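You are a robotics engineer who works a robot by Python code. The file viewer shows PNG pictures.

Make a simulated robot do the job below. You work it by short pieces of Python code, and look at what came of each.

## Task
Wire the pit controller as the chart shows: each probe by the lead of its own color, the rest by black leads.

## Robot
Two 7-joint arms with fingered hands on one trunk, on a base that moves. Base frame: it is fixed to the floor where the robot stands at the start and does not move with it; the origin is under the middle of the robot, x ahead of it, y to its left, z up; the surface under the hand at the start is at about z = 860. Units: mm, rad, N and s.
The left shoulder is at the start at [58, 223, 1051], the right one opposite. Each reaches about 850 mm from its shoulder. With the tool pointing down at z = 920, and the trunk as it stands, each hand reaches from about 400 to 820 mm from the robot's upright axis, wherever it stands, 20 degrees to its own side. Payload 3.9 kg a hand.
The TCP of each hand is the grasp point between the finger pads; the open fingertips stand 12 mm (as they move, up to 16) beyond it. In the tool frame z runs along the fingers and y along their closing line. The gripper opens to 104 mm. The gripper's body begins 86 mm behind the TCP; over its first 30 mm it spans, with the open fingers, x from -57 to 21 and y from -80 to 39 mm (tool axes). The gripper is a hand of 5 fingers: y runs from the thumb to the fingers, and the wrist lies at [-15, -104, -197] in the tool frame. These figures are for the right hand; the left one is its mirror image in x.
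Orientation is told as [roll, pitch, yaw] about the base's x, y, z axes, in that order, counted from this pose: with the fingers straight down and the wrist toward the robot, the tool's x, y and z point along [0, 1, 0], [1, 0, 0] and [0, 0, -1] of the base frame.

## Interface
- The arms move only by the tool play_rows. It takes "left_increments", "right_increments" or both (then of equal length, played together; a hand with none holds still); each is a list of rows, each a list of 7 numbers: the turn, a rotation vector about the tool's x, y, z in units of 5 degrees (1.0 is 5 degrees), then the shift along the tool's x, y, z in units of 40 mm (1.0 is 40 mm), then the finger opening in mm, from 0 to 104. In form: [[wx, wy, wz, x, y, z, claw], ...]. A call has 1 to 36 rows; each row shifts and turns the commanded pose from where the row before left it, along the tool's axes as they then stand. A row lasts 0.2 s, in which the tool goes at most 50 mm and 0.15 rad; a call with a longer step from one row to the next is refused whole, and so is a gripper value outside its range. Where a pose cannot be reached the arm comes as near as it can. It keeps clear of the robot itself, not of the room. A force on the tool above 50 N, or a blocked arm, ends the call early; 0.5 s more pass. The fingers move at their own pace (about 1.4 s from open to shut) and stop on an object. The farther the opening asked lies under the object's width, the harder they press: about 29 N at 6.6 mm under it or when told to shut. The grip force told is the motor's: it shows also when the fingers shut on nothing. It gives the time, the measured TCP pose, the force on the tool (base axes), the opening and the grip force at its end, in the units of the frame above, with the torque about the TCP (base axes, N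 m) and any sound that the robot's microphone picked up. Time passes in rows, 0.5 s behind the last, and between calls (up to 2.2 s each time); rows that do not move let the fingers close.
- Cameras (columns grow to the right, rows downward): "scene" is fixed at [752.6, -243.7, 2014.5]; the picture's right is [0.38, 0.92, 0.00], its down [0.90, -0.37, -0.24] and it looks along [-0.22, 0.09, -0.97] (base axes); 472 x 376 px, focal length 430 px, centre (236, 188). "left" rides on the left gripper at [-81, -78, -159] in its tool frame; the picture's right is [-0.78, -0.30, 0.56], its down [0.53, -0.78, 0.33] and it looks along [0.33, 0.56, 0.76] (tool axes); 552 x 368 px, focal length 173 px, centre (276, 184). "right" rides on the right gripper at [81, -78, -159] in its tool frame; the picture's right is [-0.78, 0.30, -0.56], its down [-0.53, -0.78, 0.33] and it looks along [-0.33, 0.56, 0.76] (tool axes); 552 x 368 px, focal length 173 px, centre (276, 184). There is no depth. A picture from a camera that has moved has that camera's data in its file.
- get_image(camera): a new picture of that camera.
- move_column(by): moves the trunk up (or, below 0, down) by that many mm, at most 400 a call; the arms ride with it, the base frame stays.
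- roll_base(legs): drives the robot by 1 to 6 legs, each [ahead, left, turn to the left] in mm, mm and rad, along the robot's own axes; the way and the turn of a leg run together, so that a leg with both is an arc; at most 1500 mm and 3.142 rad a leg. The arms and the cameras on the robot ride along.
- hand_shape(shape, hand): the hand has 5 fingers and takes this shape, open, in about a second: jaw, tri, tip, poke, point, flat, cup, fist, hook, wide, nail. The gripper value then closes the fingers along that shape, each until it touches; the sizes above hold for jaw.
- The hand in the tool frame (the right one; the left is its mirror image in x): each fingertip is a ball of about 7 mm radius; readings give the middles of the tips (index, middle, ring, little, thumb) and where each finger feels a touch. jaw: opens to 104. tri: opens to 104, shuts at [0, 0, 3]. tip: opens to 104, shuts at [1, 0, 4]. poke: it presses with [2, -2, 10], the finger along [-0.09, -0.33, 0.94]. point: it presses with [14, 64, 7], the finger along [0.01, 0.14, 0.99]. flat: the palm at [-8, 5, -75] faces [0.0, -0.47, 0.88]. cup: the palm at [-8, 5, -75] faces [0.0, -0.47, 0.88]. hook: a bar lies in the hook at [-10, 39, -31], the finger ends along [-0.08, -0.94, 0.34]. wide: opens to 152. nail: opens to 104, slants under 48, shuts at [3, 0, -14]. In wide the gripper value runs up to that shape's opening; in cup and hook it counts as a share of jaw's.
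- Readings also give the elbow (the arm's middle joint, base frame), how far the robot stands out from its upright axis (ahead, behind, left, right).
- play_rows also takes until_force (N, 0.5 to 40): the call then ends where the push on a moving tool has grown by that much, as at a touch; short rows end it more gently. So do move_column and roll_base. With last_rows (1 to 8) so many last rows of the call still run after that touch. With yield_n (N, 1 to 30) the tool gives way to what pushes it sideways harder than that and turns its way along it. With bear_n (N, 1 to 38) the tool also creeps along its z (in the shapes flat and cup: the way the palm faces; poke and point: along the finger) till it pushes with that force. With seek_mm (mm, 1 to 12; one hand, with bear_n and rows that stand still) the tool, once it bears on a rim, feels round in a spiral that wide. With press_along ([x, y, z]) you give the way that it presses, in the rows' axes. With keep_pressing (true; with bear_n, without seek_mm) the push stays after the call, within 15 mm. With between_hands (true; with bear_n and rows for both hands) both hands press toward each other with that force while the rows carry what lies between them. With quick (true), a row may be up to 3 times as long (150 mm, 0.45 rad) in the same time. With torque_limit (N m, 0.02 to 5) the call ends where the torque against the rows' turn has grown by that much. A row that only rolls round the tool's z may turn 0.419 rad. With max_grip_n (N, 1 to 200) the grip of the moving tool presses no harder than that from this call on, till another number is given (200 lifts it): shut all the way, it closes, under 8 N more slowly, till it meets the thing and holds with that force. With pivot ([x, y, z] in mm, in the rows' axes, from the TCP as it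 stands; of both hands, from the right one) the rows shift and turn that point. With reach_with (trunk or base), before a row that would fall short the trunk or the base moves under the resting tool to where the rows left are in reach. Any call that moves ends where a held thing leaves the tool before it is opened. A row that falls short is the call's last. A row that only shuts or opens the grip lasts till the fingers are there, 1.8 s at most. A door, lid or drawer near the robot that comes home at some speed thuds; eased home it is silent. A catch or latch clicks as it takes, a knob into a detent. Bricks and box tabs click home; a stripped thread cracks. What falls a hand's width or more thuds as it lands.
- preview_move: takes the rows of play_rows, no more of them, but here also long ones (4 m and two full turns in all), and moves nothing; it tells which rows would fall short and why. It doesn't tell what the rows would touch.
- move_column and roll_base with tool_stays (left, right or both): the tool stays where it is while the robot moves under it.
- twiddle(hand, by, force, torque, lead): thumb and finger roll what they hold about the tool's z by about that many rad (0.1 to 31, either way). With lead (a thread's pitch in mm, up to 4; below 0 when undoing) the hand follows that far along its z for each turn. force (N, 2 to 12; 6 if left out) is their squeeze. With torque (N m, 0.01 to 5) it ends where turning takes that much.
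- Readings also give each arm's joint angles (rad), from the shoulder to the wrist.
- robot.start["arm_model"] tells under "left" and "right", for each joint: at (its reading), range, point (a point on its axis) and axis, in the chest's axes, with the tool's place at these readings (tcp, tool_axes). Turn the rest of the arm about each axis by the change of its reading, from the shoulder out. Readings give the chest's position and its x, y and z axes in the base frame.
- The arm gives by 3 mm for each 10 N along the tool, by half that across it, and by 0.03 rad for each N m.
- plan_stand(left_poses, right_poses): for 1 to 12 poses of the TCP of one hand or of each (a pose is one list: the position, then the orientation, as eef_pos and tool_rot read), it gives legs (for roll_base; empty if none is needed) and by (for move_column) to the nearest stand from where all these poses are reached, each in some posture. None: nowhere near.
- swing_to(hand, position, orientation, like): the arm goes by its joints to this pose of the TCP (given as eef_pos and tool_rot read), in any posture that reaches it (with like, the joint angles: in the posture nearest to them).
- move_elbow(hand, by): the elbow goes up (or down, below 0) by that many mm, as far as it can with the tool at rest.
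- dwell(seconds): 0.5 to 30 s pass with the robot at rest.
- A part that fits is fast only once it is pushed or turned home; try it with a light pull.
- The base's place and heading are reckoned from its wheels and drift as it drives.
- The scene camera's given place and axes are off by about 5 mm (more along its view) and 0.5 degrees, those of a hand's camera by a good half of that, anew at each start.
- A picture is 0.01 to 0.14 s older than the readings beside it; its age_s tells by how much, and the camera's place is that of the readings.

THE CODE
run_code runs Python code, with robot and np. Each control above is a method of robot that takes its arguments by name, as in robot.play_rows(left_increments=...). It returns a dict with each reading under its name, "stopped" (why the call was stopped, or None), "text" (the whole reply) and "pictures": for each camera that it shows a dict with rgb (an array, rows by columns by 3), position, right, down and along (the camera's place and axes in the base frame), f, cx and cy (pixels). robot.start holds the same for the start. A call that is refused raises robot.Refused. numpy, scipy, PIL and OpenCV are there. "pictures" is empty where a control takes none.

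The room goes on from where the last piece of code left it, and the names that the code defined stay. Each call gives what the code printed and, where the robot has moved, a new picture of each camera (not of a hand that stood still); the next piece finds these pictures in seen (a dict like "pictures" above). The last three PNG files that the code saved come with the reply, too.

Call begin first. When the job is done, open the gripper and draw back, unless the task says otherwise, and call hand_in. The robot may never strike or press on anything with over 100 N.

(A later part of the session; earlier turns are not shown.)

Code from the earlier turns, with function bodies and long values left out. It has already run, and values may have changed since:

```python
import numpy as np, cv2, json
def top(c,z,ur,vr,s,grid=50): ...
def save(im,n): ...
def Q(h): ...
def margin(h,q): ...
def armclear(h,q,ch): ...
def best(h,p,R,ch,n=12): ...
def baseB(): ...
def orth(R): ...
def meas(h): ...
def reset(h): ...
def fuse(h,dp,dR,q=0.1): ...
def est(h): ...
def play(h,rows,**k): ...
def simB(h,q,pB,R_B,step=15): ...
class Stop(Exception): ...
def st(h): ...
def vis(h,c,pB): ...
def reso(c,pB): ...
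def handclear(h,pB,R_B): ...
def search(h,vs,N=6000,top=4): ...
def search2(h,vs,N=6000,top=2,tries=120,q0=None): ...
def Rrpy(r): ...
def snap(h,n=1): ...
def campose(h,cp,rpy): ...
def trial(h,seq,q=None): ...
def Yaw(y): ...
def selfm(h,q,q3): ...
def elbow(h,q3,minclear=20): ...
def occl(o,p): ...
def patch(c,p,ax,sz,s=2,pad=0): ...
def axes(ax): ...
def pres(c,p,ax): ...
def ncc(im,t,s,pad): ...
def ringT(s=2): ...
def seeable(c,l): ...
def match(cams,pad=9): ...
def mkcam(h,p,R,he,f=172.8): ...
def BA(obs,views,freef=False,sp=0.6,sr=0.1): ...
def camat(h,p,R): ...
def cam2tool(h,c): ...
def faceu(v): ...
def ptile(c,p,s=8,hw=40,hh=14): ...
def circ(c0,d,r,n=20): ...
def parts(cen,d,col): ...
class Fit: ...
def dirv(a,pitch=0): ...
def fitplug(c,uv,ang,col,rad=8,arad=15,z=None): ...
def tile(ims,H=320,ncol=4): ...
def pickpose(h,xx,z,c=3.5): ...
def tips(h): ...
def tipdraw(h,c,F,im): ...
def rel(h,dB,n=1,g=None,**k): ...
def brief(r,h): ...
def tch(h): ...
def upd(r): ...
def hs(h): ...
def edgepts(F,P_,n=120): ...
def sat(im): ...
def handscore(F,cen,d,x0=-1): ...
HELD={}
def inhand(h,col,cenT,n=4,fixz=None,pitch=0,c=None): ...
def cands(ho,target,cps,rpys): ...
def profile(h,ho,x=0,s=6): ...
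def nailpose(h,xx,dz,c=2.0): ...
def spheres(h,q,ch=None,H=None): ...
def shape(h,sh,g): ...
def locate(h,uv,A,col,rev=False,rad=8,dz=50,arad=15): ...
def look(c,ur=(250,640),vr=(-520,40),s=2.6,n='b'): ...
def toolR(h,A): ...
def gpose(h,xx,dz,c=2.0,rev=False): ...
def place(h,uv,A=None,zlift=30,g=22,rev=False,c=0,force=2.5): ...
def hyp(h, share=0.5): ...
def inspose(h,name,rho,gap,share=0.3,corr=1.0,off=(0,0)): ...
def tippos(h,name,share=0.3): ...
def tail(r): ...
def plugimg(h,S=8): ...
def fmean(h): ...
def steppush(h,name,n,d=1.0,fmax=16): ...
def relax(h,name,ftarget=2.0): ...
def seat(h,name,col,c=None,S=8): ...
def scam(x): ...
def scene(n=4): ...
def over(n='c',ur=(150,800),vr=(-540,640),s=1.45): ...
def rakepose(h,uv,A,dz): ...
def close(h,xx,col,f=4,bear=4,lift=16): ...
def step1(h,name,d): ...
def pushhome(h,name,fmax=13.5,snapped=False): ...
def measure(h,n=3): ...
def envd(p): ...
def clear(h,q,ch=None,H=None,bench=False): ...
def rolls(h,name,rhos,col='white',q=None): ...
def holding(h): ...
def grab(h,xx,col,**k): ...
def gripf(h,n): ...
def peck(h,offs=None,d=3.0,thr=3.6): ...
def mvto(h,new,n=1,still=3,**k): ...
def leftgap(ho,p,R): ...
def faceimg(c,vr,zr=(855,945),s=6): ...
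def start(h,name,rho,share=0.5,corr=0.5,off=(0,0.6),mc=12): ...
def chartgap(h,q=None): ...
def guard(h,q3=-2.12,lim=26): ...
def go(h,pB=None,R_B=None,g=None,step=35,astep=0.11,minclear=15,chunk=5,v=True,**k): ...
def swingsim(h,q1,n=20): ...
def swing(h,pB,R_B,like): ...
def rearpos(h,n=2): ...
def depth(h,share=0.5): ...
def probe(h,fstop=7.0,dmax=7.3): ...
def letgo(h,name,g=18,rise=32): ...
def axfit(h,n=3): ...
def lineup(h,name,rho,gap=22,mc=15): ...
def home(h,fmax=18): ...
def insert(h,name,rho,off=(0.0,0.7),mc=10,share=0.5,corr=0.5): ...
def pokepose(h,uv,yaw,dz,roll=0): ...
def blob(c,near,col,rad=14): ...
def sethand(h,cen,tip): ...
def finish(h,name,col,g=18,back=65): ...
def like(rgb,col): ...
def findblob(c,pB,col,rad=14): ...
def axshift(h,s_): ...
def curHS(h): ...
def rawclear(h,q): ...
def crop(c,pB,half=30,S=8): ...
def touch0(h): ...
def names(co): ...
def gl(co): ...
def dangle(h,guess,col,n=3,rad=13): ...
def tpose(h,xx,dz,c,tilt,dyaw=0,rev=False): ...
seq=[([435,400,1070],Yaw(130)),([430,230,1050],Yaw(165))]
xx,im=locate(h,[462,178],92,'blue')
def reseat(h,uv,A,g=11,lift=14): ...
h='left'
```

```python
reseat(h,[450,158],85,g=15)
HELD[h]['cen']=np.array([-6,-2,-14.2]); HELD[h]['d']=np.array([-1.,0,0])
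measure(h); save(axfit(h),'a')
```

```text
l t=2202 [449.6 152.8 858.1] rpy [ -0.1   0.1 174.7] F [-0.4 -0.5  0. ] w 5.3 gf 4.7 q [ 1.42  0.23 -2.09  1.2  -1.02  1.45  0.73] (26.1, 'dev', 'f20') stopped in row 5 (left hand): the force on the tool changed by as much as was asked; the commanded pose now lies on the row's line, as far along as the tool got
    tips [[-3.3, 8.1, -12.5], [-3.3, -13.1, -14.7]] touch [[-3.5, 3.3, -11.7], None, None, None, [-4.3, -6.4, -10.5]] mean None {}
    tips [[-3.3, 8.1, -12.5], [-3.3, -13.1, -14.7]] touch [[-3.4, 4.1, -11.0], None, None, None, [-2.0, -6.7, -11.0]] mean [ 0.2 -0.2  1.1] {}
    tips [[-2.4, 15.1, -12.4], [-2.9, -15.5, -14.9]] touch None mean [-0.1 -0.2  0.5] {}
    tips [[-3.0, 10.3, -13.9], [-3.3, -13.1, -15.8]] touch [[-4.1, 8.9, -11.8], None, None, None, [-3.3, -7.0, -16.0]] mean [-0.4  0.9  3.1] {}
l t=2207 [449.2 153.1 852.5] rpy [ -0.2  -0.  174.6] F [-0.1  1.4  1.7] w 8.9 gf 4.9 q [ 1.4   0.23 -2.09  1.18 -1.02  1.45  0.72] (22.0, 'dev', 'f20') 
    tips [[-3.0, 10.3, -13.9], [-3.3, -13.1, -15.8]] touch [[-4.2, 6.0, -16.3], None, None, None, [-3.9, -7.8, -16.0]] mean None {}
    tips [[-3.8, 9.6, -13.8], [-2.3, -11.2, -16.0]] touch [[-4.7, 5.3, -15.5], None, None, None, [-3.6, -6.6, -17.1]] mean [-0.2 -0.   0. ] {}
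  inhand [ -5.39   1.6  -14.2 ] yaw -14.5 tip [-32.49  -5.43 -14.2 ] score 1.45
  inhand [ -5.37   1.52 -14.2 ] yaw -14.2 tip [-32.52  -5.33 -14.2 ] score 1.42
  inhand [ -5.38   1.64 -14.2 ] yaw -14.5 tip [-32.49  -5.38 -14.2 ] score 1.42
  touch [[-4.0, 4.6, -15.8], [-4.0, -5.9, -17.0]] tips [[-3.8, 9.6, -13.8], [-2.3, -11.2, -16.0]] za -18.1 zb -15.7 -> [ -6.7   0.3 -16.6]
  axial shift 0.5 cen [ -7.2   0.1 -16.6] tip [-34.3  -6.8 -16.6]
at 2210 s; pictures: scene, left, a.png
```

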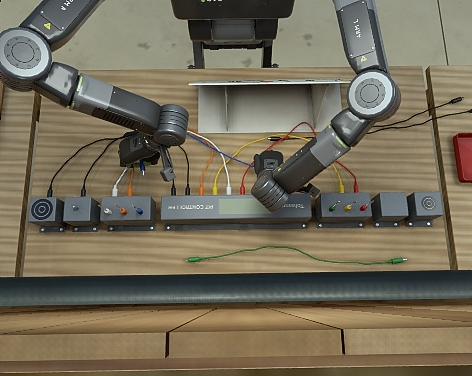

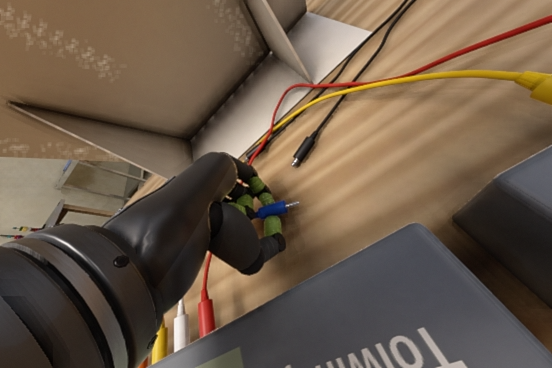

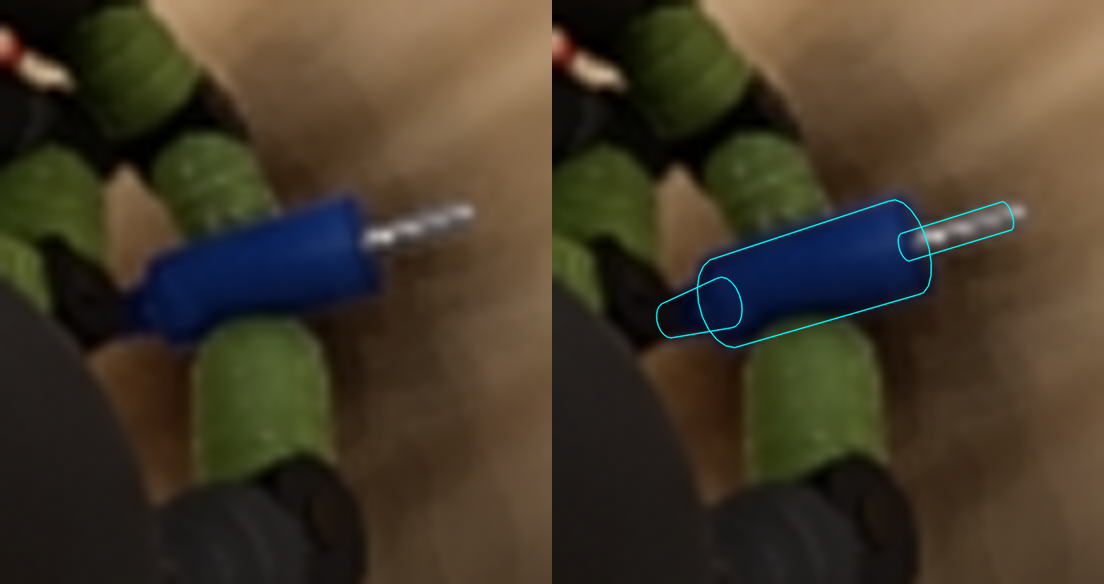

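```python
go(h,[440,110,930],Yaw(165),step=18)
h='right'; reset(h)
seq=[([380,-250,970],Yaw(-105)),gpose(h,np.r_[280,-285,-35],35,0)]
q=trial(h,seq+[gpose(h,np.r_[280,-285,-35],0,0),gpose(h,np.r_[280,-300,-60],0,0)])
for p_,R_ in seq: go(h,p_,R_,step=22,v=False)
place(h,[280,-285],-35,zlift=45)
c=snap(h,3); save(top(c,866,(200,400),(-400,-150),4,grid=20),'a')
```

```text
l t=2212 [440.2 109.7 929.8] rpy [ -0.1  -0.  165.1] F [ 0.5 -0.  -0.7] w 6.3 gf 5.7 q [ 1.54  0.16 -2.03  1.31 -0.99  1.56  0.77] (62.1, 'dev', 'f14') 
r [ 380 -250  970] [   0.    0. -105.] True (62.0, 'chart', 'wrist') 0.28 [ 1.76  0.81 -2.21  2.15 -1.73  1.73  0.02] sees [-198] [-459] res 0.37
r [ 278. -283.  889.] [   0.    0. -125.] True (59.5, 'table', 'f0') 0.24 [ 1.54  0.96 -2.32  2.22 -1.84  1.58  0.39] sees [] [] res 0.00
r [ 278. -283.  854.] [   0.    0. -125.] True (24.5, 'table', 'f0') 0.23 [ 1.46  0.91 -2.34  2.14 -1.89  1.51  0.4 ] sees [] [] res 0.00
r [ 279. -298.  854.] [   0.    0. -150.] True (24.6, 'table', 'f0') 0.24 [ 1.45  1.01 -2.26  2.02 -1.67  1.45  0.51] sees [] [] res 0.00
r t=2219 [ 277.4 -284.5  855.8] rpy [   0.2    0.2 -125. ] F [0.1 0.  1.3] w 4.8 gf 12.0 q [ 1.38  0.98 -2.2   2.17 -1.93  1.61  0.38] (26.0, 'table', 'f0') stopped in row 5 (right hand): the force on the tool changed by as much as was asked; the commanded pose now lies on the row's line, as far along as the tool got
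    tips [[2.2, 18.6, -13.8], [2.4, -19.7, -14.4]] touch None mean None {}
at 2222 s; pictures: scene, right, left, a.png
```

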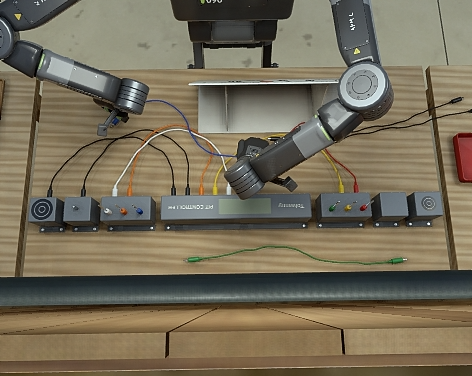

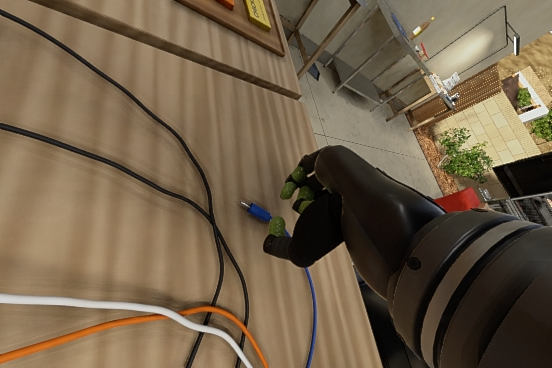

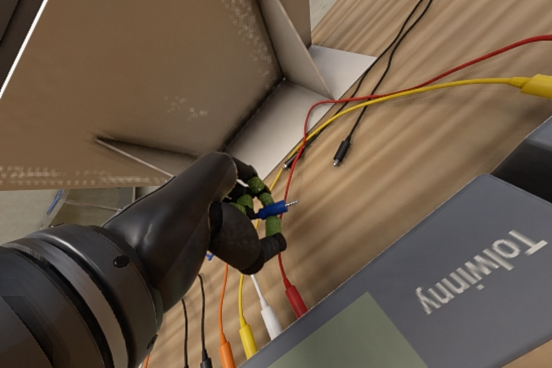

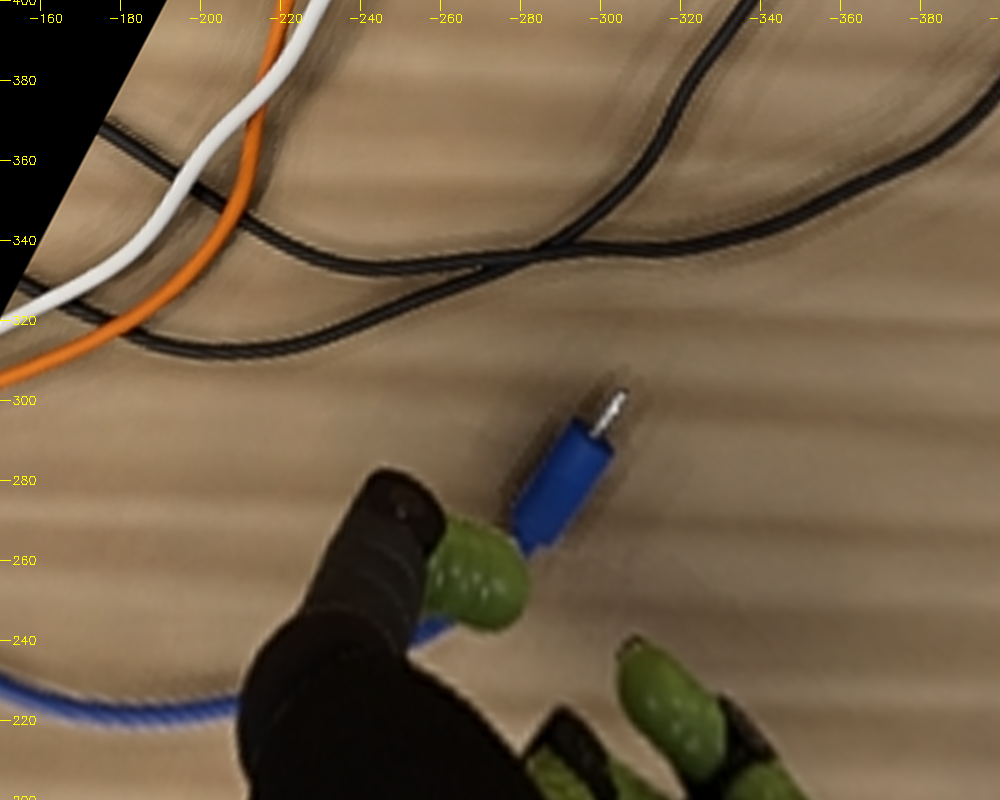

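```python
xx,im=locate(h,[279,-290],-35,'blue'); save(im,'b')
grab(h,xx,'blue',c=3,mc=7); gripf(h,12); hs(h)
go(h,[300,-275,940],Yaw(-118),step=20,v=False); go(h,[420,-205,955],Yaw(-95),step=22); hs(h)
reset('left'); go('left',[440,160,935],Yaw(170),step=18,v=False); reset(h)
im=lineup(h,'blue',-20); save(im,'a'); hs(h)
```

```text
plug [ 279.  -290.7  -34.3] score 0.68
r t=2226 [ 273.5 -286.2  853.5] rpy [   0.3   -0.2 -124.5] F [-0.6 -0.2  1.2] w 21.8 gf 0.2 q [ 1.38  0.98 -2.22  2.18 -1.94  1.61  0.38] (23.6, 'table', 'f0') stopped in row 6 (right hand): the force on the tool changed by as much as was asked; the commanded pose now lies on the row's line, as far along as the tool got
    tips [[2.2, 18.6, -13.8], [2.4, -19.7, -14.4]] touch [[7.0, 13.8, -6.9], None, None, None, None] mean None {}
    tips [[3.7, 10.2, -13.7], [3.2, -13.0, -15.9]] touch [[3.9, 9.1, -11.2], None, None, None, [2.8, -6.5, -16.2]] mean [-0.4 -0.6  2.3] {}
r t=2229 [ 274.  -286.6  865. ] rpy [   0.3   -0.2 -124.4] F [ 0.7  0.2 -0.5] w 8.3 gf 4.9 q [ 1.41  1.   -2.21  2.21 -1.92  1.64  0.38] (35.5, 'table', 'f0') 
    tips [[3.7, 10.2, -13.7], [3.2, -13.0, -15.9]] touch [[4.4, 5.3, -14.2], None, None, None, [3.2, -7.1, -14.9]] mean None {}
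    tips [[3.6, 9.1, -14.1], [3.5, -12.3, -15.9]] touch [[2.4, 4.3, -13.9], None, None, None, [2.8, -6.9, -15.3]] mean [ 0.1  0.  -0.3] {}
r t=2234 [ 420.1 -204.9  955. ] rpy [ -0.   -0.1 -95.1] F [-0.4  0.4  0. ] w 6.4 gf 11.8 q [ 1.61  0.68 -2.05  2.03 -1.82  1.8  -0.1 ] (54.0, 'chart', 'wrist') 
    tips [[3.6, 9.1, -14.1], [3.5, -12.3, -15.9]] touch [[2.1, 5.3, -13.9], None, None, None, [3.3, -7.1, -15.3]] mean None {}
r t=2238 [ 466.9 -200.6  887.2] rpy [  0.1 -19.9 -90.2] F [ 0.1  0.2 -0.7] w 6.3 gf 11.9 q [ 1.44  0.34 -2.19  1.61 -1.93  1.9  -0.15] (29.8, 'plug', 'f1') 
  inhand [  6.81  -1.21 -14.43] yaw -2.8 tip [ 34.77  -2.57 -14.43] score 1.41
  inhand [  6.72  -1.18 -14.43] yaw -2.7 tip [ 34.69  -2.52 -14.43] score 1.43
  inhand [  6.86  -1.2  -14.43] yaw -2.8 tip [ 34.82  -2.56 -14.43] score 1.41
  touch [[2.8, 5.4, -14.3], [2.7, -7.1, -14.5]] tips [[3.6, 9.1, -14.1], [3.3, -13.1, -14.8]] za -14.4 zb -14.4 -> [  6.8  -1.2 -14.4]
  axial shift 0.0 cen [  6.8  -1.2 -14.4] tip [ 34.8  -2.5 -14.4]
    tips [[3.6, 9.1, -14.1], [3.3, -13.1, -14.8]] touch [[2.5, 5.0, -15.0], None, None, None, [2.7, -7.2, -14.5]] mean [ 0.1  0.1 -0.1] {}
at 2239 s; pictures: scene, right, left, b.png, a.png
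```

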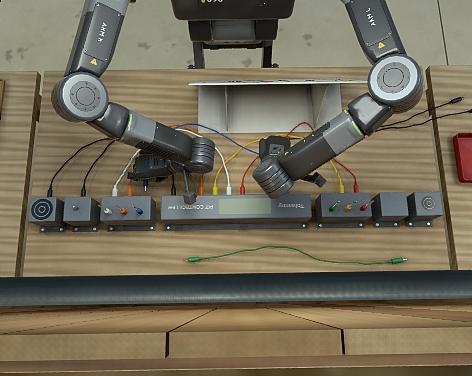

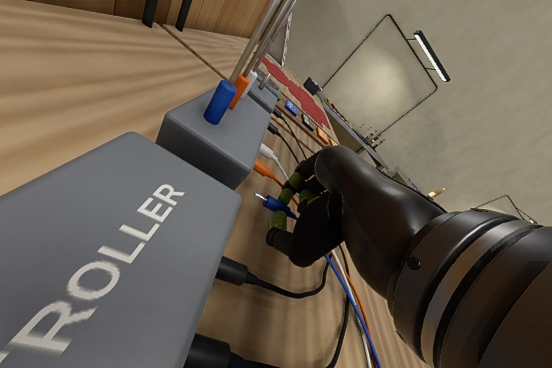

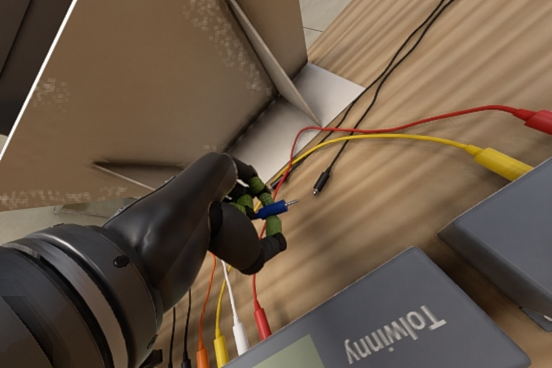

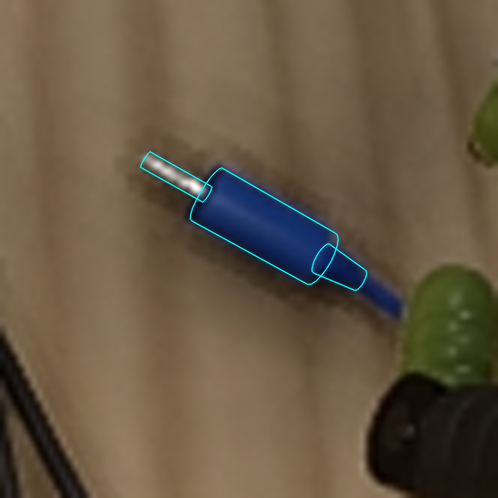

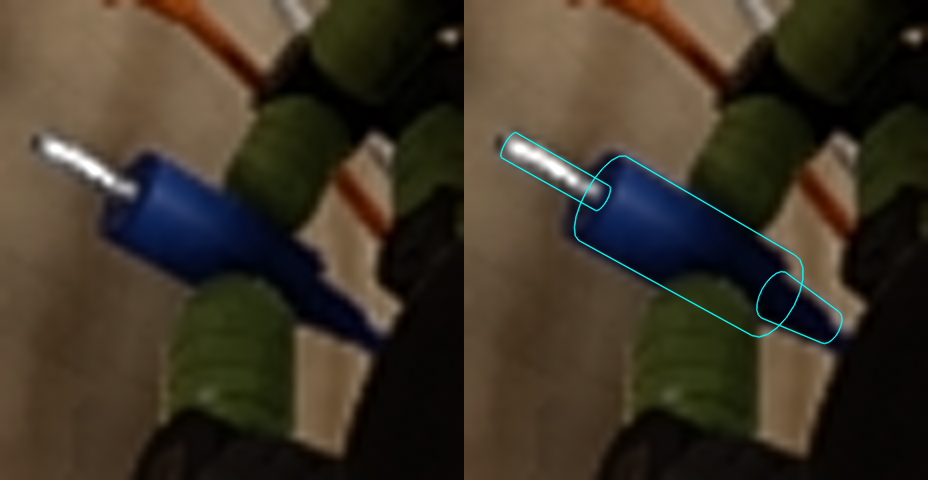

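```python
axshift(h,0.9)
ok=insert(h,'blue',-20,off=(0,0.6)); print(ok)
if ok: finish(h,'blue','blue',g=18); over('c')
```

```text
end clearance (21.4, 'plug', 'f1') 0.13
   c [-3.  0.  0.] F [ 0.1  0.1 -0.2] w 6.1 
   c [-1.  0.  0.] F [-0.   0.1  0.1] w 6.1 
   c [0.4 0.  0. ] F [-0.3 -0.3 -0.2] w 6.1 
   c [1.8 0.  0. ] F [-0.9 -0.4 -0.2] w 6.1 
   c [3.2 0.  0. ] F [-2.5  0.1 -0.1] w 6.1 
   c [4.6 0.  0. ] F [-3.2 -0.  -0.3] w 6.1 
   c [6. 0. 0.] F [-3.7 -0.2 -0.2] w 6.1 
  hand depth 4.8 slip 0.0 -> pin 4.8
   c [7.3 0.  0. ] F [-3.7 -0.1  0.2] w 6.1 
   c [8.6 0.  0. ] F [-5.5 -0.2  0.5] w 5.6 
   c [9.9 0.  0. ] F [-7.8  0.1  0.3] w 5.5 
   c [11.2  0.   0. ] F [-8.7  0.8 -0.1] w 6.0 
   c [12.5  0.   0. ] F [-10.6   1.1   0.4] w 6.0 
   c [13.8  0.2  0. ] F [-11.6   0.6   0.8] w 6.0 
   c [15.1  0.2  0.2] F [-9.2  0.8  0.4] w 6.0 snap
   c [16.   0.2  0.2] F [-9.3  0.3  1.2] w 6.0 
   c [16.9  0.2  0.4] F [-10.6   0.3   0.4] w 6.0 
   c [17.8  0.2  0.4] F [-10.7   1.6  -0.3] w 6.0 
True
   c [18.6  0.2  0.4] F [-12.    0.6  -0.1] w 6.0 
   c [15.1  0.2  0.4] F [-7.8  1.2 -0.6] w 6.0 
   c [11.6  0.2  0.4] F [-0.8  2.2 -0.5] w 5.9 
    tips [[3.0, 17.0, -14.4], [3.9, -17.1, -16.0]] touch None mean [-0.1  0.9  0. ] {}
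r t=2265 [ 496.6 -191.2  917.7] rpy [  1.5 -19.9 -91.2] F [ 0.5  0.9 -0.1] w 18.8 gf 0.0 q [ 1.5   0.32 -2.16  1.57 -1.9   1.92 -0.22] (33.3, 'dev', 'f15') 
  seat blue gap 0.00 score 0.51 cam [-13. 134. 154.]
at 2266 s; pictures: scene, right, a.png, c.png
```

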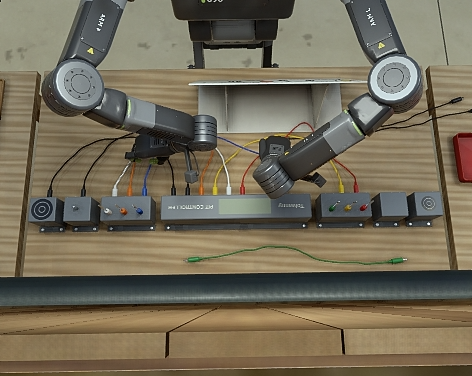

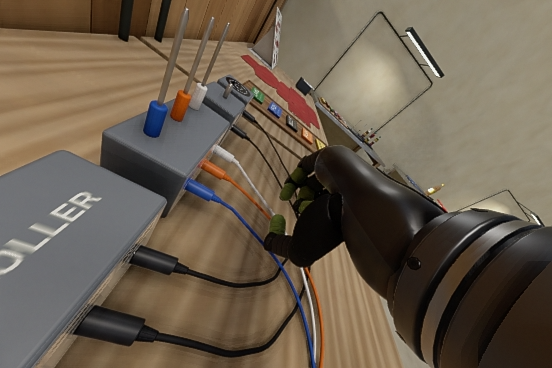

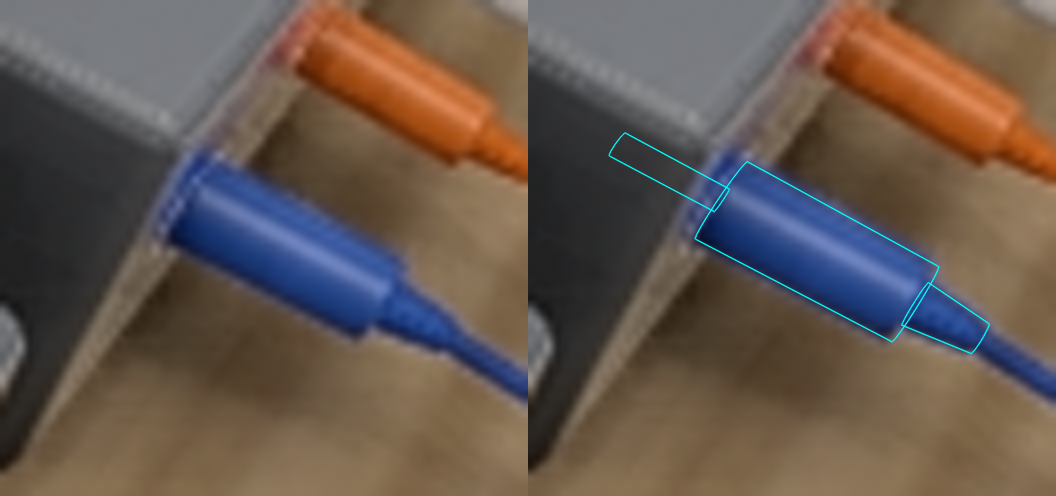

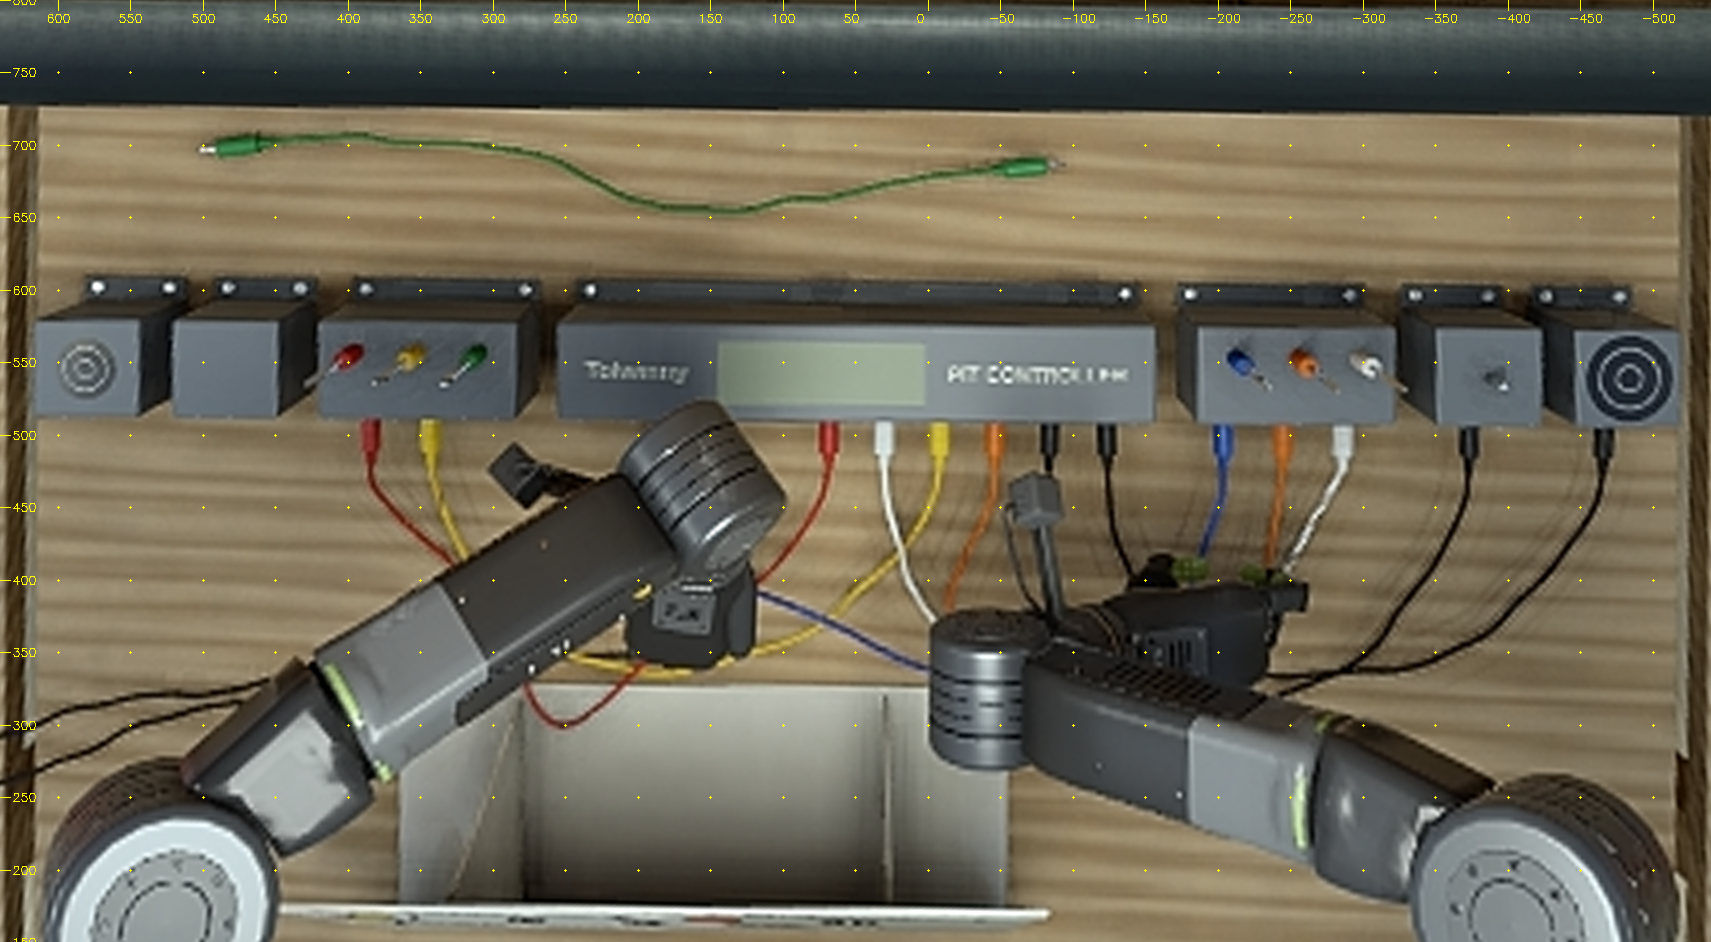

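```python
go(h,[420,-230,1020],Yaw(-85),g=22,v=False); go(h,[400,-330,1060],Yaw(-80))
h='left'; reset(h); hs(h)
go(h,*gpose(h,np.r_[452,180,72],35,0),step=18,v=False)
place(h,[452,180],72,zlift=45)
c=snap(h,3); save(top(c,866,(360,530),(60,300),5,grid=20),'a')
```

```text
r t=2270 [ 400.4 -329.4 1059.7] rpy [  0.  -0. -80.] F [-0.3  0.2  0.1] w 22.4 gf 0.1 q [ 2.14  1.17 -2.3   2.29 -1.95  1.79 -0.7 ] (165.6, 'chart', 'wrist') 
    tips [[-4.1, 9.4, -13.8], [-2.5, -10.6, -14.9]] touch [[-4.3, 4.9, -15.2], None, None, None, [-4.5, -5.7, -17.7]] mean None {}
l t=2274 [452.1 178.  853.8] rpy [ -0.1   0.  162.2] F [-0.1 -0.8  0.2] w 6.0 gf 6.0 q [ 1.42  0.24 -2.11  1.23 -1.12  1.51  0.57] (24.9, 'dev', 'f20') stopped in row 5 (left hand): the force on the tool changed by as much as was asked; the commanded pose now lies on the row's line, as far along as the tool got
    tips [[-1.7, 17.9, -13.3], [-2.5, -18.6, -14.7]] touch None mean None {}
at 2276 s; pictures: scene, right, left, a.png
```

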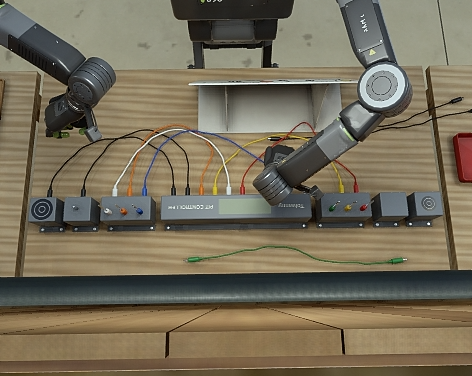

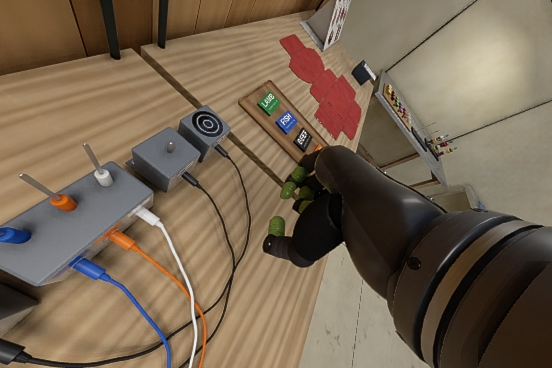

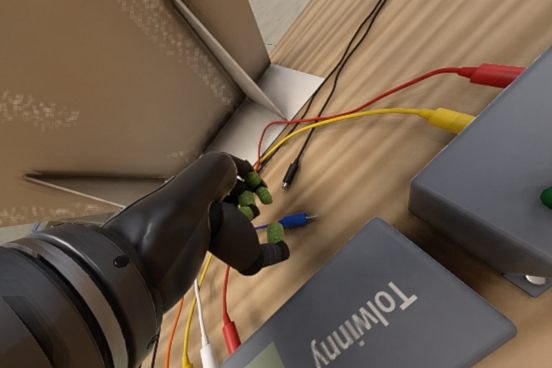

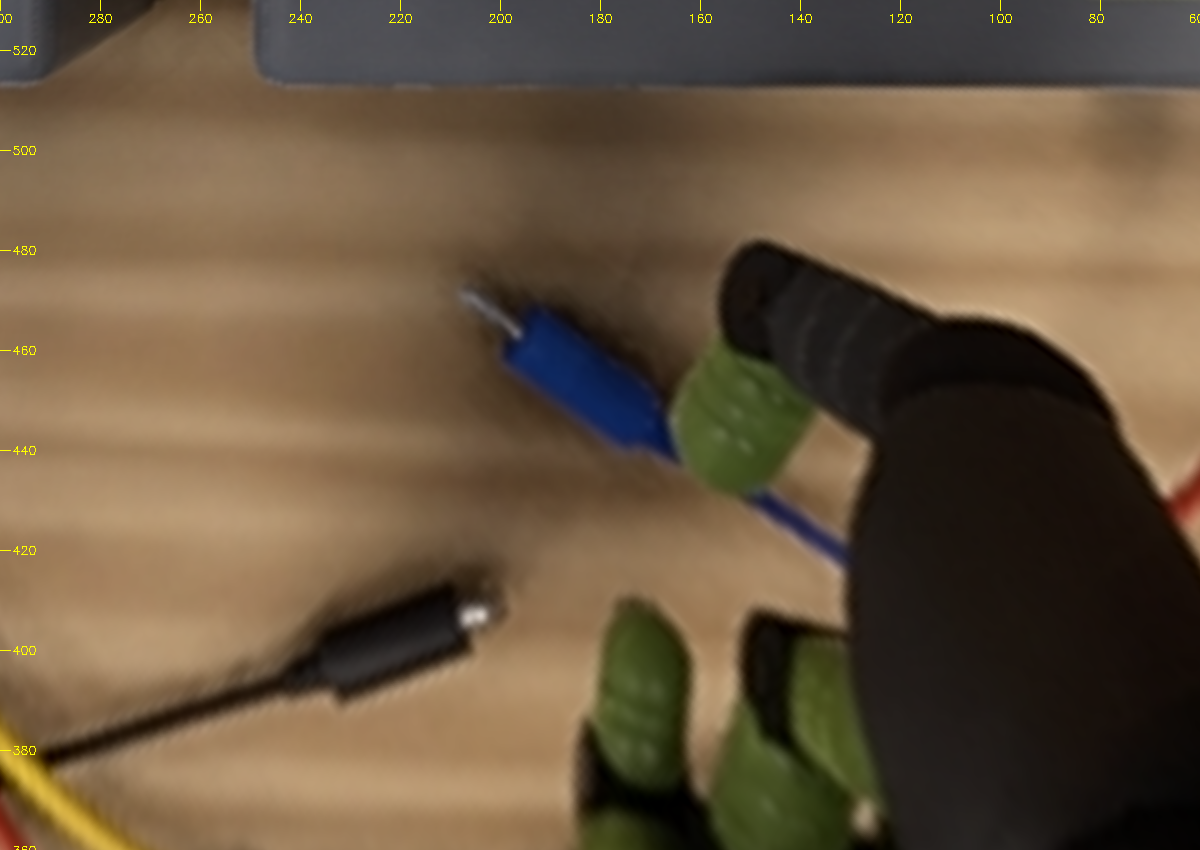

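```python
xx,im=locate(h,[455,184],55,'blue'); save(im,'b')
grab(h,xx,'blue',c=3,mc=7); gripf(h,12); hs(h)
go(h,[450,165,915],Yaw(135),step=18,v=False); go(h,[450,125,930],Yaw(98),step=20); hs(h)
im=lineup(h,'2',22); save(im,'a'); hs(h)
```

```text
plug [455.2 183.6  54.7] score 0.60
l t=2281 [450.2 178.8 853.4] rpy [ -0.1  -0.1 144.8] F [-0.3 -0.3  1.1] w 22.2 gf 0.1 q [ 1.44  0.2  -2.13  1.28 -1.25  1.55  0.41] (25.3, 'table', 'f0') stopped in row 6 (left hand): the force on the tool changed by as much as was asked; the commanded pose now lies on the row's line, as far along as the tool got
    tips [[-3.4, 18.5, -13.9], [-2.5, -18.6, -14.7]] touch [[-6.1, 14.1, -6.5], None, None, None, None] mean None {}
    tips [[-4.4, 9.6, -14.0], [-2.3, -12.6, -15.1]] touch [[-4.9, 8.9, -11.2], None, None, None, [-3.0, -6.9, -14.0]] mean [-0.6  0.3  2.2] {}
l t=2284 [451.1 179.1 866.3] rpy [ -0.1  -0.1 144.8] F [ 0.2 -0.6 -0.5] w 7.6 gf 4.7 q [ 1.42  0.23 -2.06  1.31 -1.29  1.61  0.43] (37.1, 'table', 'f0') 
    tips [[-4.4, 9.6, -14.0], [-2.3, -12.6, -15.1]] touch [[-3.6, 5.1, -13.1], None, None, None, [-2.5, -6.4, -14.1]] mean None {}
    tips [[-2.4, 10.1, -14.2], [-3.2, -12.2, -14.7]] touch [[-3.2, 5.3, -14.6], None, None, None, [-3.1, -6.7, -15.7]] mean [-0.2  0.2  0. ] {}
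l t=2288 [449.7 125.1 930.3] rpy [-0.1 -0.  98. ] F [ 0.1 -0.2  0.3] w 7.4 gf 12.1 q [ 1.59  0.09 -2.08  1.58 -1.52  1.71  0.04] (67.8, 'plug', 'f14') 
    tips [[-2.4, 10.1, -14.2], [-3.2, -12.2, -14.7]] touch [[-3.4, 5.2, -14.0], None, None, None, [-3.2, -7.1, -15.0]] mean None {}
l t=2289 [467.9  99.9 887. ] rpy [-0.  22.  89.6] F [-0.8  0.2  0.7] w 7.4 gf 12.0 q [ 1.52  0.26 -2.04  1.67 -1.72  1.35 -0.12] (31.6, 'plug', 'f14') 
  inhand [ -6.62   0.11 -14.08] yaw -6.3 tip [-34.44  -2.99 -14.08] score 1.37
  inhand [ -6.59   0.18 -14.08] yaw -6.5 tip [-34.41  -2.99 -14.08] score 1.35
  inhand [ -6.67   0.14 -14.08] yaw -6.6 tip [-34.49  -3.09 -14.08] score 1.35
  touch [[-3.2, 5.0, -14.1], [-2.9, -6.8, -15.1]] tips [[-3.5, 9.8, -14.0], [-3.2, -12.2, -14.7]] za -16.0 zb -14.5 -> [ -7.1  -0.4 -15. ]
  axial shift 2.75 cen [ -9.9  -0.7 -15. ] tip [-37.7  -3.9 -15. ]
    tips [[-3.5, 9.8, -14.0], [-3.2, -12.2, -14.7]] touch [[-3.4, 4.7, -13.9], None, None, None, [-3.4, -6.3, -15.8]] mean [-0.2  0.2  0. ] {}
at 2290 s; pictures: scene, left, b.png, a.png
```

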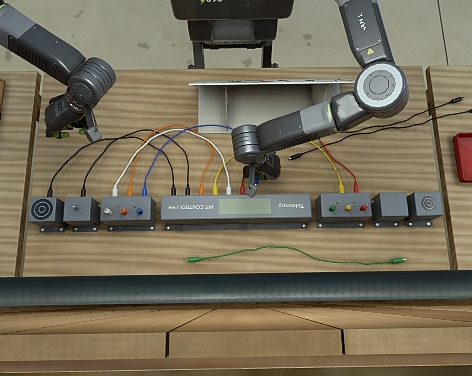

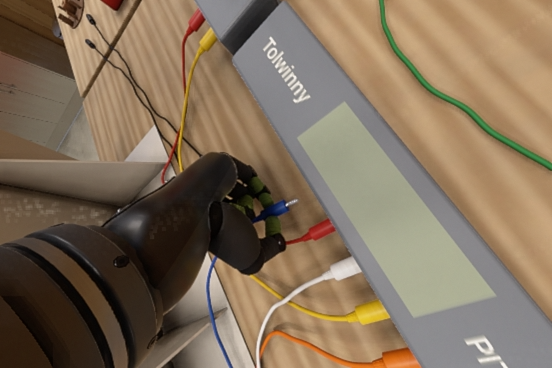

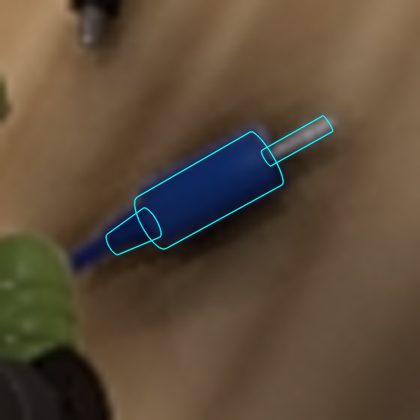

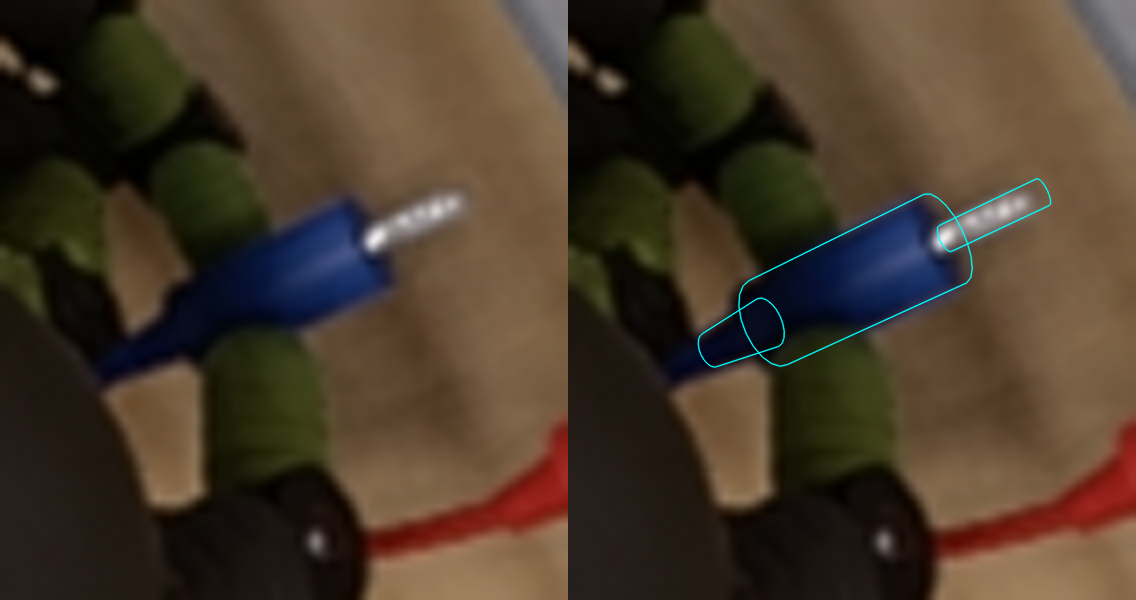

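```python
axshift(h,-2.0)
ok=insert(h,'2',22,off=(1.0,0.3)); print(ok)
if ok: finish(h,'2','blue',g=18); over('c')
```

```text
end clearance (21.7, 'plug', 'f14') 0.53
   c [-3.  0.  0.] F [-0.2 -0.  -0.2] w 6.4 
   c [-1.  0.  0.] F [-1.3 -0.2 -0.3] w 6.4 
   c [0.4 0.  0. ] F [-1.6 -0.5  0.2] w 5.8 
   c [1.8 0.  0. ] F [-2.1 -1.1  0.4] w 6.4 
   c [ 3.2 -0.2  0. ] F [-3.6 -1.2  0.5] w 6.4 
   c [ 4.6 -0.5  0. ] F [-3.2 -0.6  0.4] w 6.4 
   c [ 6.  -0.5  0. ] F [-4.6 -1.3  0.7] w 6.4 
  hand depth 5.8 slip 0.5 -> pin 5.3
   c [ 7.3 -0.7  0. ] F [-4.7 -0.8  0.4] w 6.4 
   c [ 8.6 -0.9  0. ] F [-5.9 -0.3  0.2] w 6.5 
   c [ 9.9 -0.9  0. ] F [-7.2 -0.4  0.2] w 6.5 
   c [11.2 -0.9  0. ] F [-8.6 -0.4 -0.2] w 6.5 
   c [12.5 -0.9  0. ] F [-10.7  -0.6  -1.1] w 5.7 
   c [13.8 -0.9 -0.2] F [-12.1  -1.1  -0.6] w 5.7 
   c [15.1 -1.1 -0.2] F [-12.7  -0.4  -0.8] w 5.8 
   c [16.4 -1.1 -0.4] F [-9.4 -0.2 -0.4] w 5.8 snap
   c [17.3 -1.1 -0.4] F [-10.9  -0.9  -0.7] w 5.8 
   c [18.2 -1.2 -0.4] F [-10.8  -0.1  -0.7] w 5.8 
   c [19.1 -1.2 -0.4] F [-12.4  -0.5  -0.5] w 5.9 
True
   c [15.6 -1.2 -0.4] F [-8.7 -1.3 -0.9] w 6.1 
   c [12.1 -1.2 -0.4] F [-4.2 -0.8 -1. ] w 6.1 
   c [10.  -1.2 -0.4] F [-1.5 -2.1 -0.2] w 6.2 
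   c [ 9.2 -1.2 -0.4] F [ 2.  -1.4 -0.1] w 6.2 
    tips [[-2.7, 16.2, -13.2], [-3.7, -17.0, -15.4]] touch None mean [ 0.5 -0.3  0. ] {}
l t=2317 [497.6 111.8 915.3] rpy [-2.8 22.3 91.6] F [0.2 0.4 0.5] w 18.1 gf 0.1 q [ 1.57  0.3  -2.02  1.65 -1.69  1.36 -0.13] (31.6, 'dev', 'f2') 
  seat 2 gap -0.25 score 0.42 cam [-17.  -1. 210.]
at 2318 s; pictures: scene, left, a.png, c.png
```

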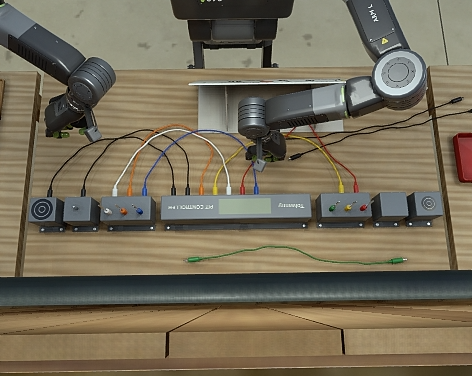

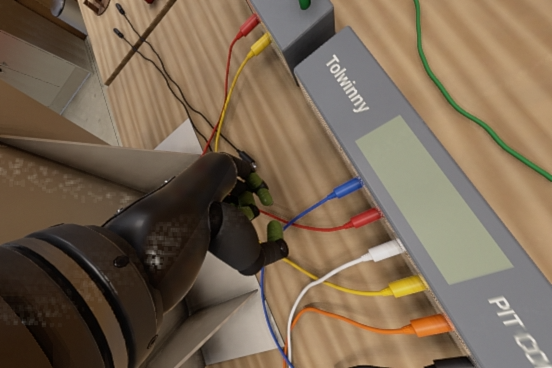

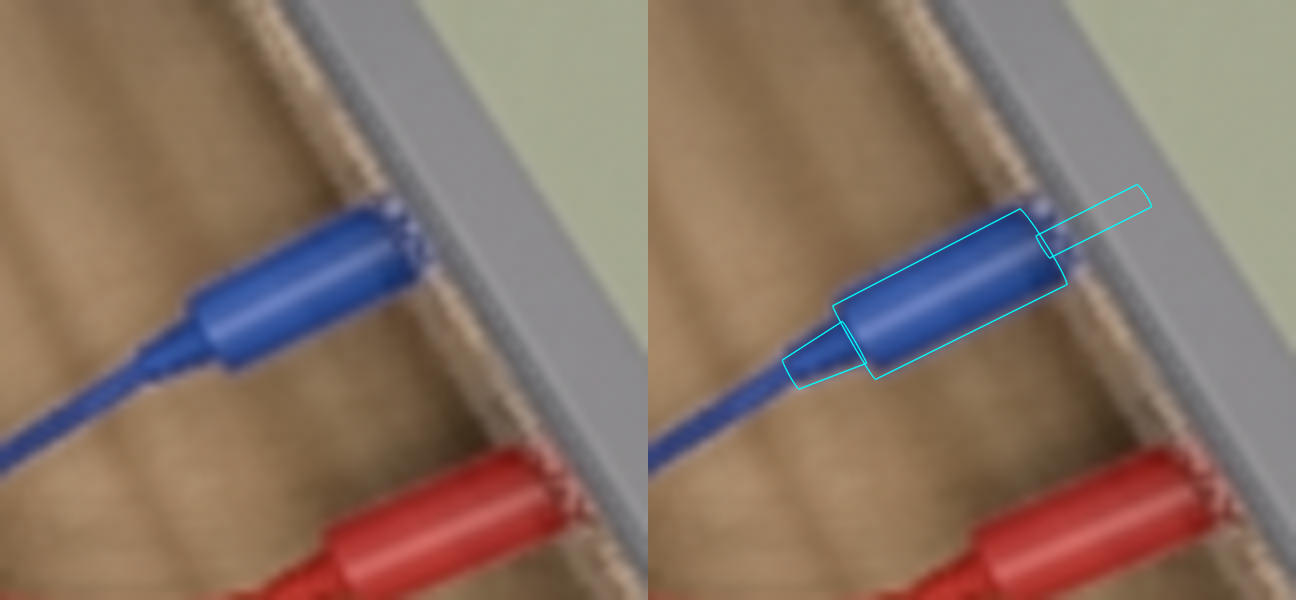

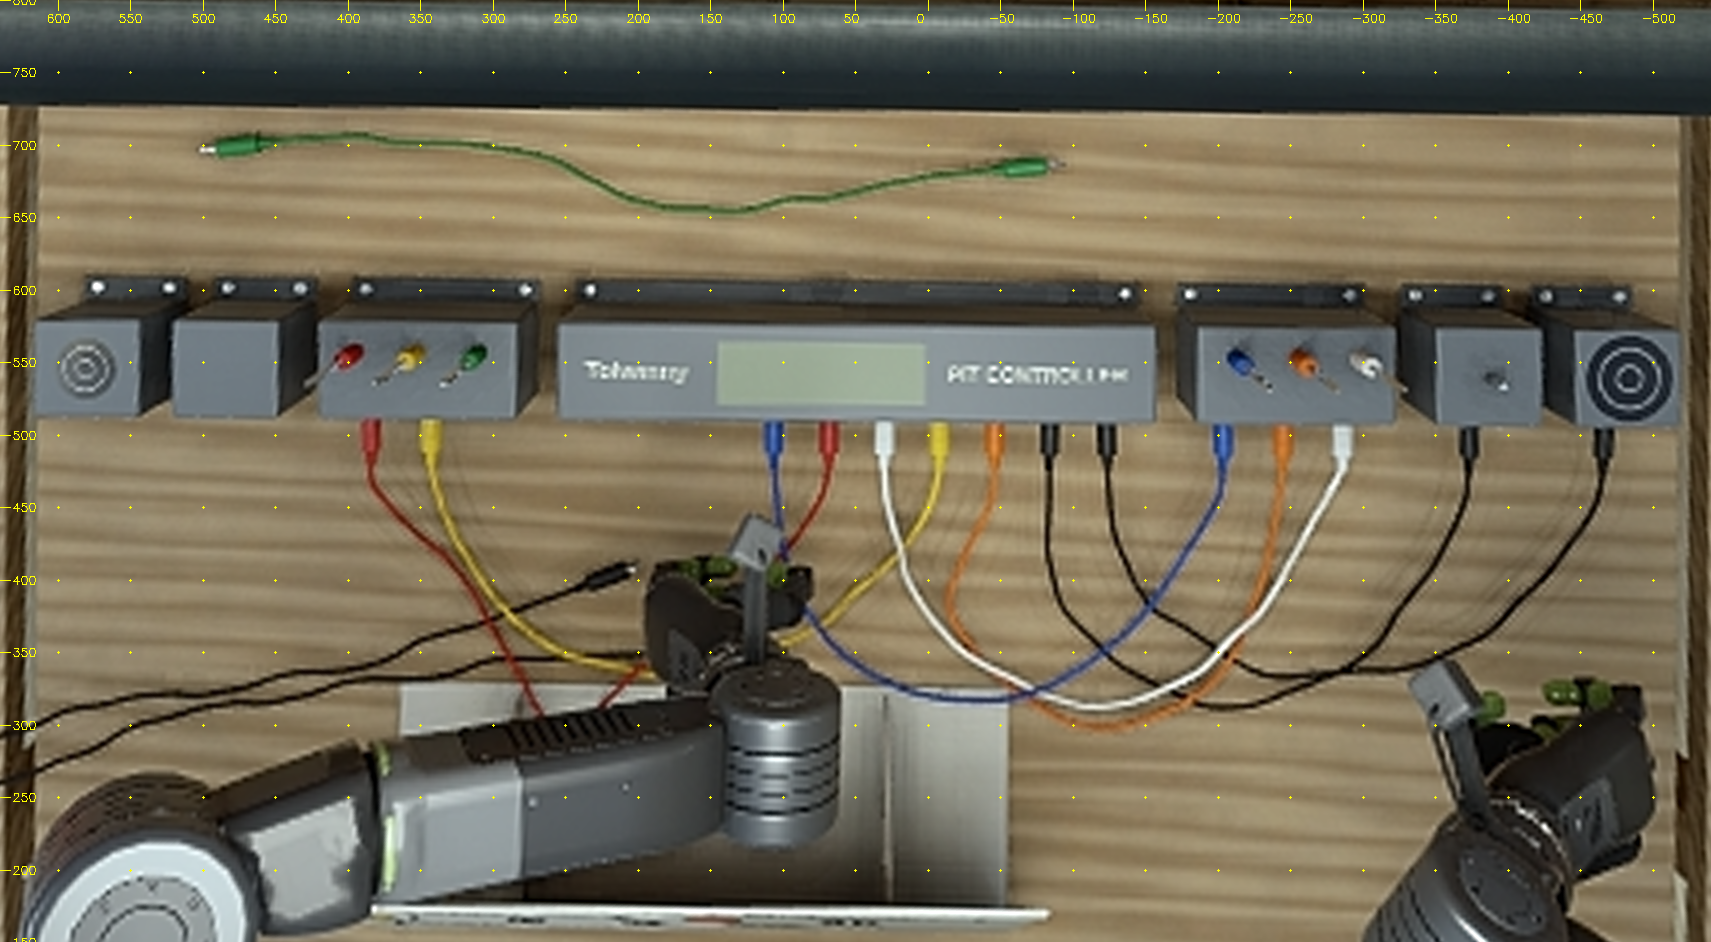

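```python
go(h,[440,170,1020],Yaw(95),g=22,v=False); go(h,[440,480,1070],Yaw(98))
h='right'; reset(h)
seq=[([440,-250,1120],Yaw(-60)),([500,-110,1140],Yaw(-25)),([630,-60,1060],Yaw(5))]
q=trial(h,seq+[gpose(h,np.r_[685,-68,-85],50,-18,True),gpose(h,np.r_[685,-68,-85],0,0,True),gpose(h,np.r_[678,90,-90],0,0,True)]); print(chartgap(h,q))
for p_,R_ in seq: go(h,p_,R_,g=22,v=False)
xx,im=locate(h,[685,-68],-85,'green',rev=True); save(im,'a'); st(h)
```

```text
l t=2323 [ 441.6  479.7 1068.6] rpy [-0.2  0.2 98.1] F [-0.6  0.7  0.3] w 22.0 gf 0.1 q [ 2.13  1.12 -2.29  1.99 -1.83  1.8  -0.65] (109.7, 'chart', 'f21') 
r [ 440 -250 1120] [  0.   0. -60.] True (146.6, 'probe', 'f1') 0.22 [ 2.2   0.96 -2.16  2.27 -1.83  1.72 -0.9 ] sees [-44] [-459] res 0.13
r [ 500 -110 1140] [  0.   0. -25.] True (130.8, 'probe', 'f1') 0.26 [ 2.13  0.66 -2.01  2.12 -1.86  1.45 -1.26] sees [142] [-198] res 0.13
r [ 630  -60 1060] [0. 0. 5.] True (107.8, 'wall', 'f4') 0.45 [ 1.86  0.51 -2.04  1.62 -1.97  0.92 -1.9 ] sees [142] [-366] res 0.04
r [687. -89. 904.] [0. 0. 5.] True (51.0, 'wall', 'f4') 0.45 [ 1.52  0.39 -2.11  1.2  -2.09  0.63 -1.97] sees [] [] res 0.00
r [685. -71. 854.] [0. 0. 5.] True (24.5, 'table', 'f0') 0.45 [ 1.41  0.3  -2.12  1.07 -2.16  0.58 -1.91] sees [] [] res 0.00
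r [678.  87. 854.] [0. 0. 0.] True (24.5, 'table', 'f0') 0.3 [ 1.33 -0.1  -2.06  0.76 -2.12  0.77 -1.82] sees [] [] res 0.00
49.23597447040906
  plug [684.8 -67.8 -84.4] score 0.44
r t=2330 [686.6 -87.1 904.2] rpy [ 0.2 -0.1  5. ] F [-0.5 -0.2  0.9] w 22.4 gf 0.0 q [ 1.52  0.4  -2.1   1.22 -2.12  0.63 -1.95] (52.7, 'wall', 'f4')
at 2330 s; pictures: scene, right, left, a.png
```

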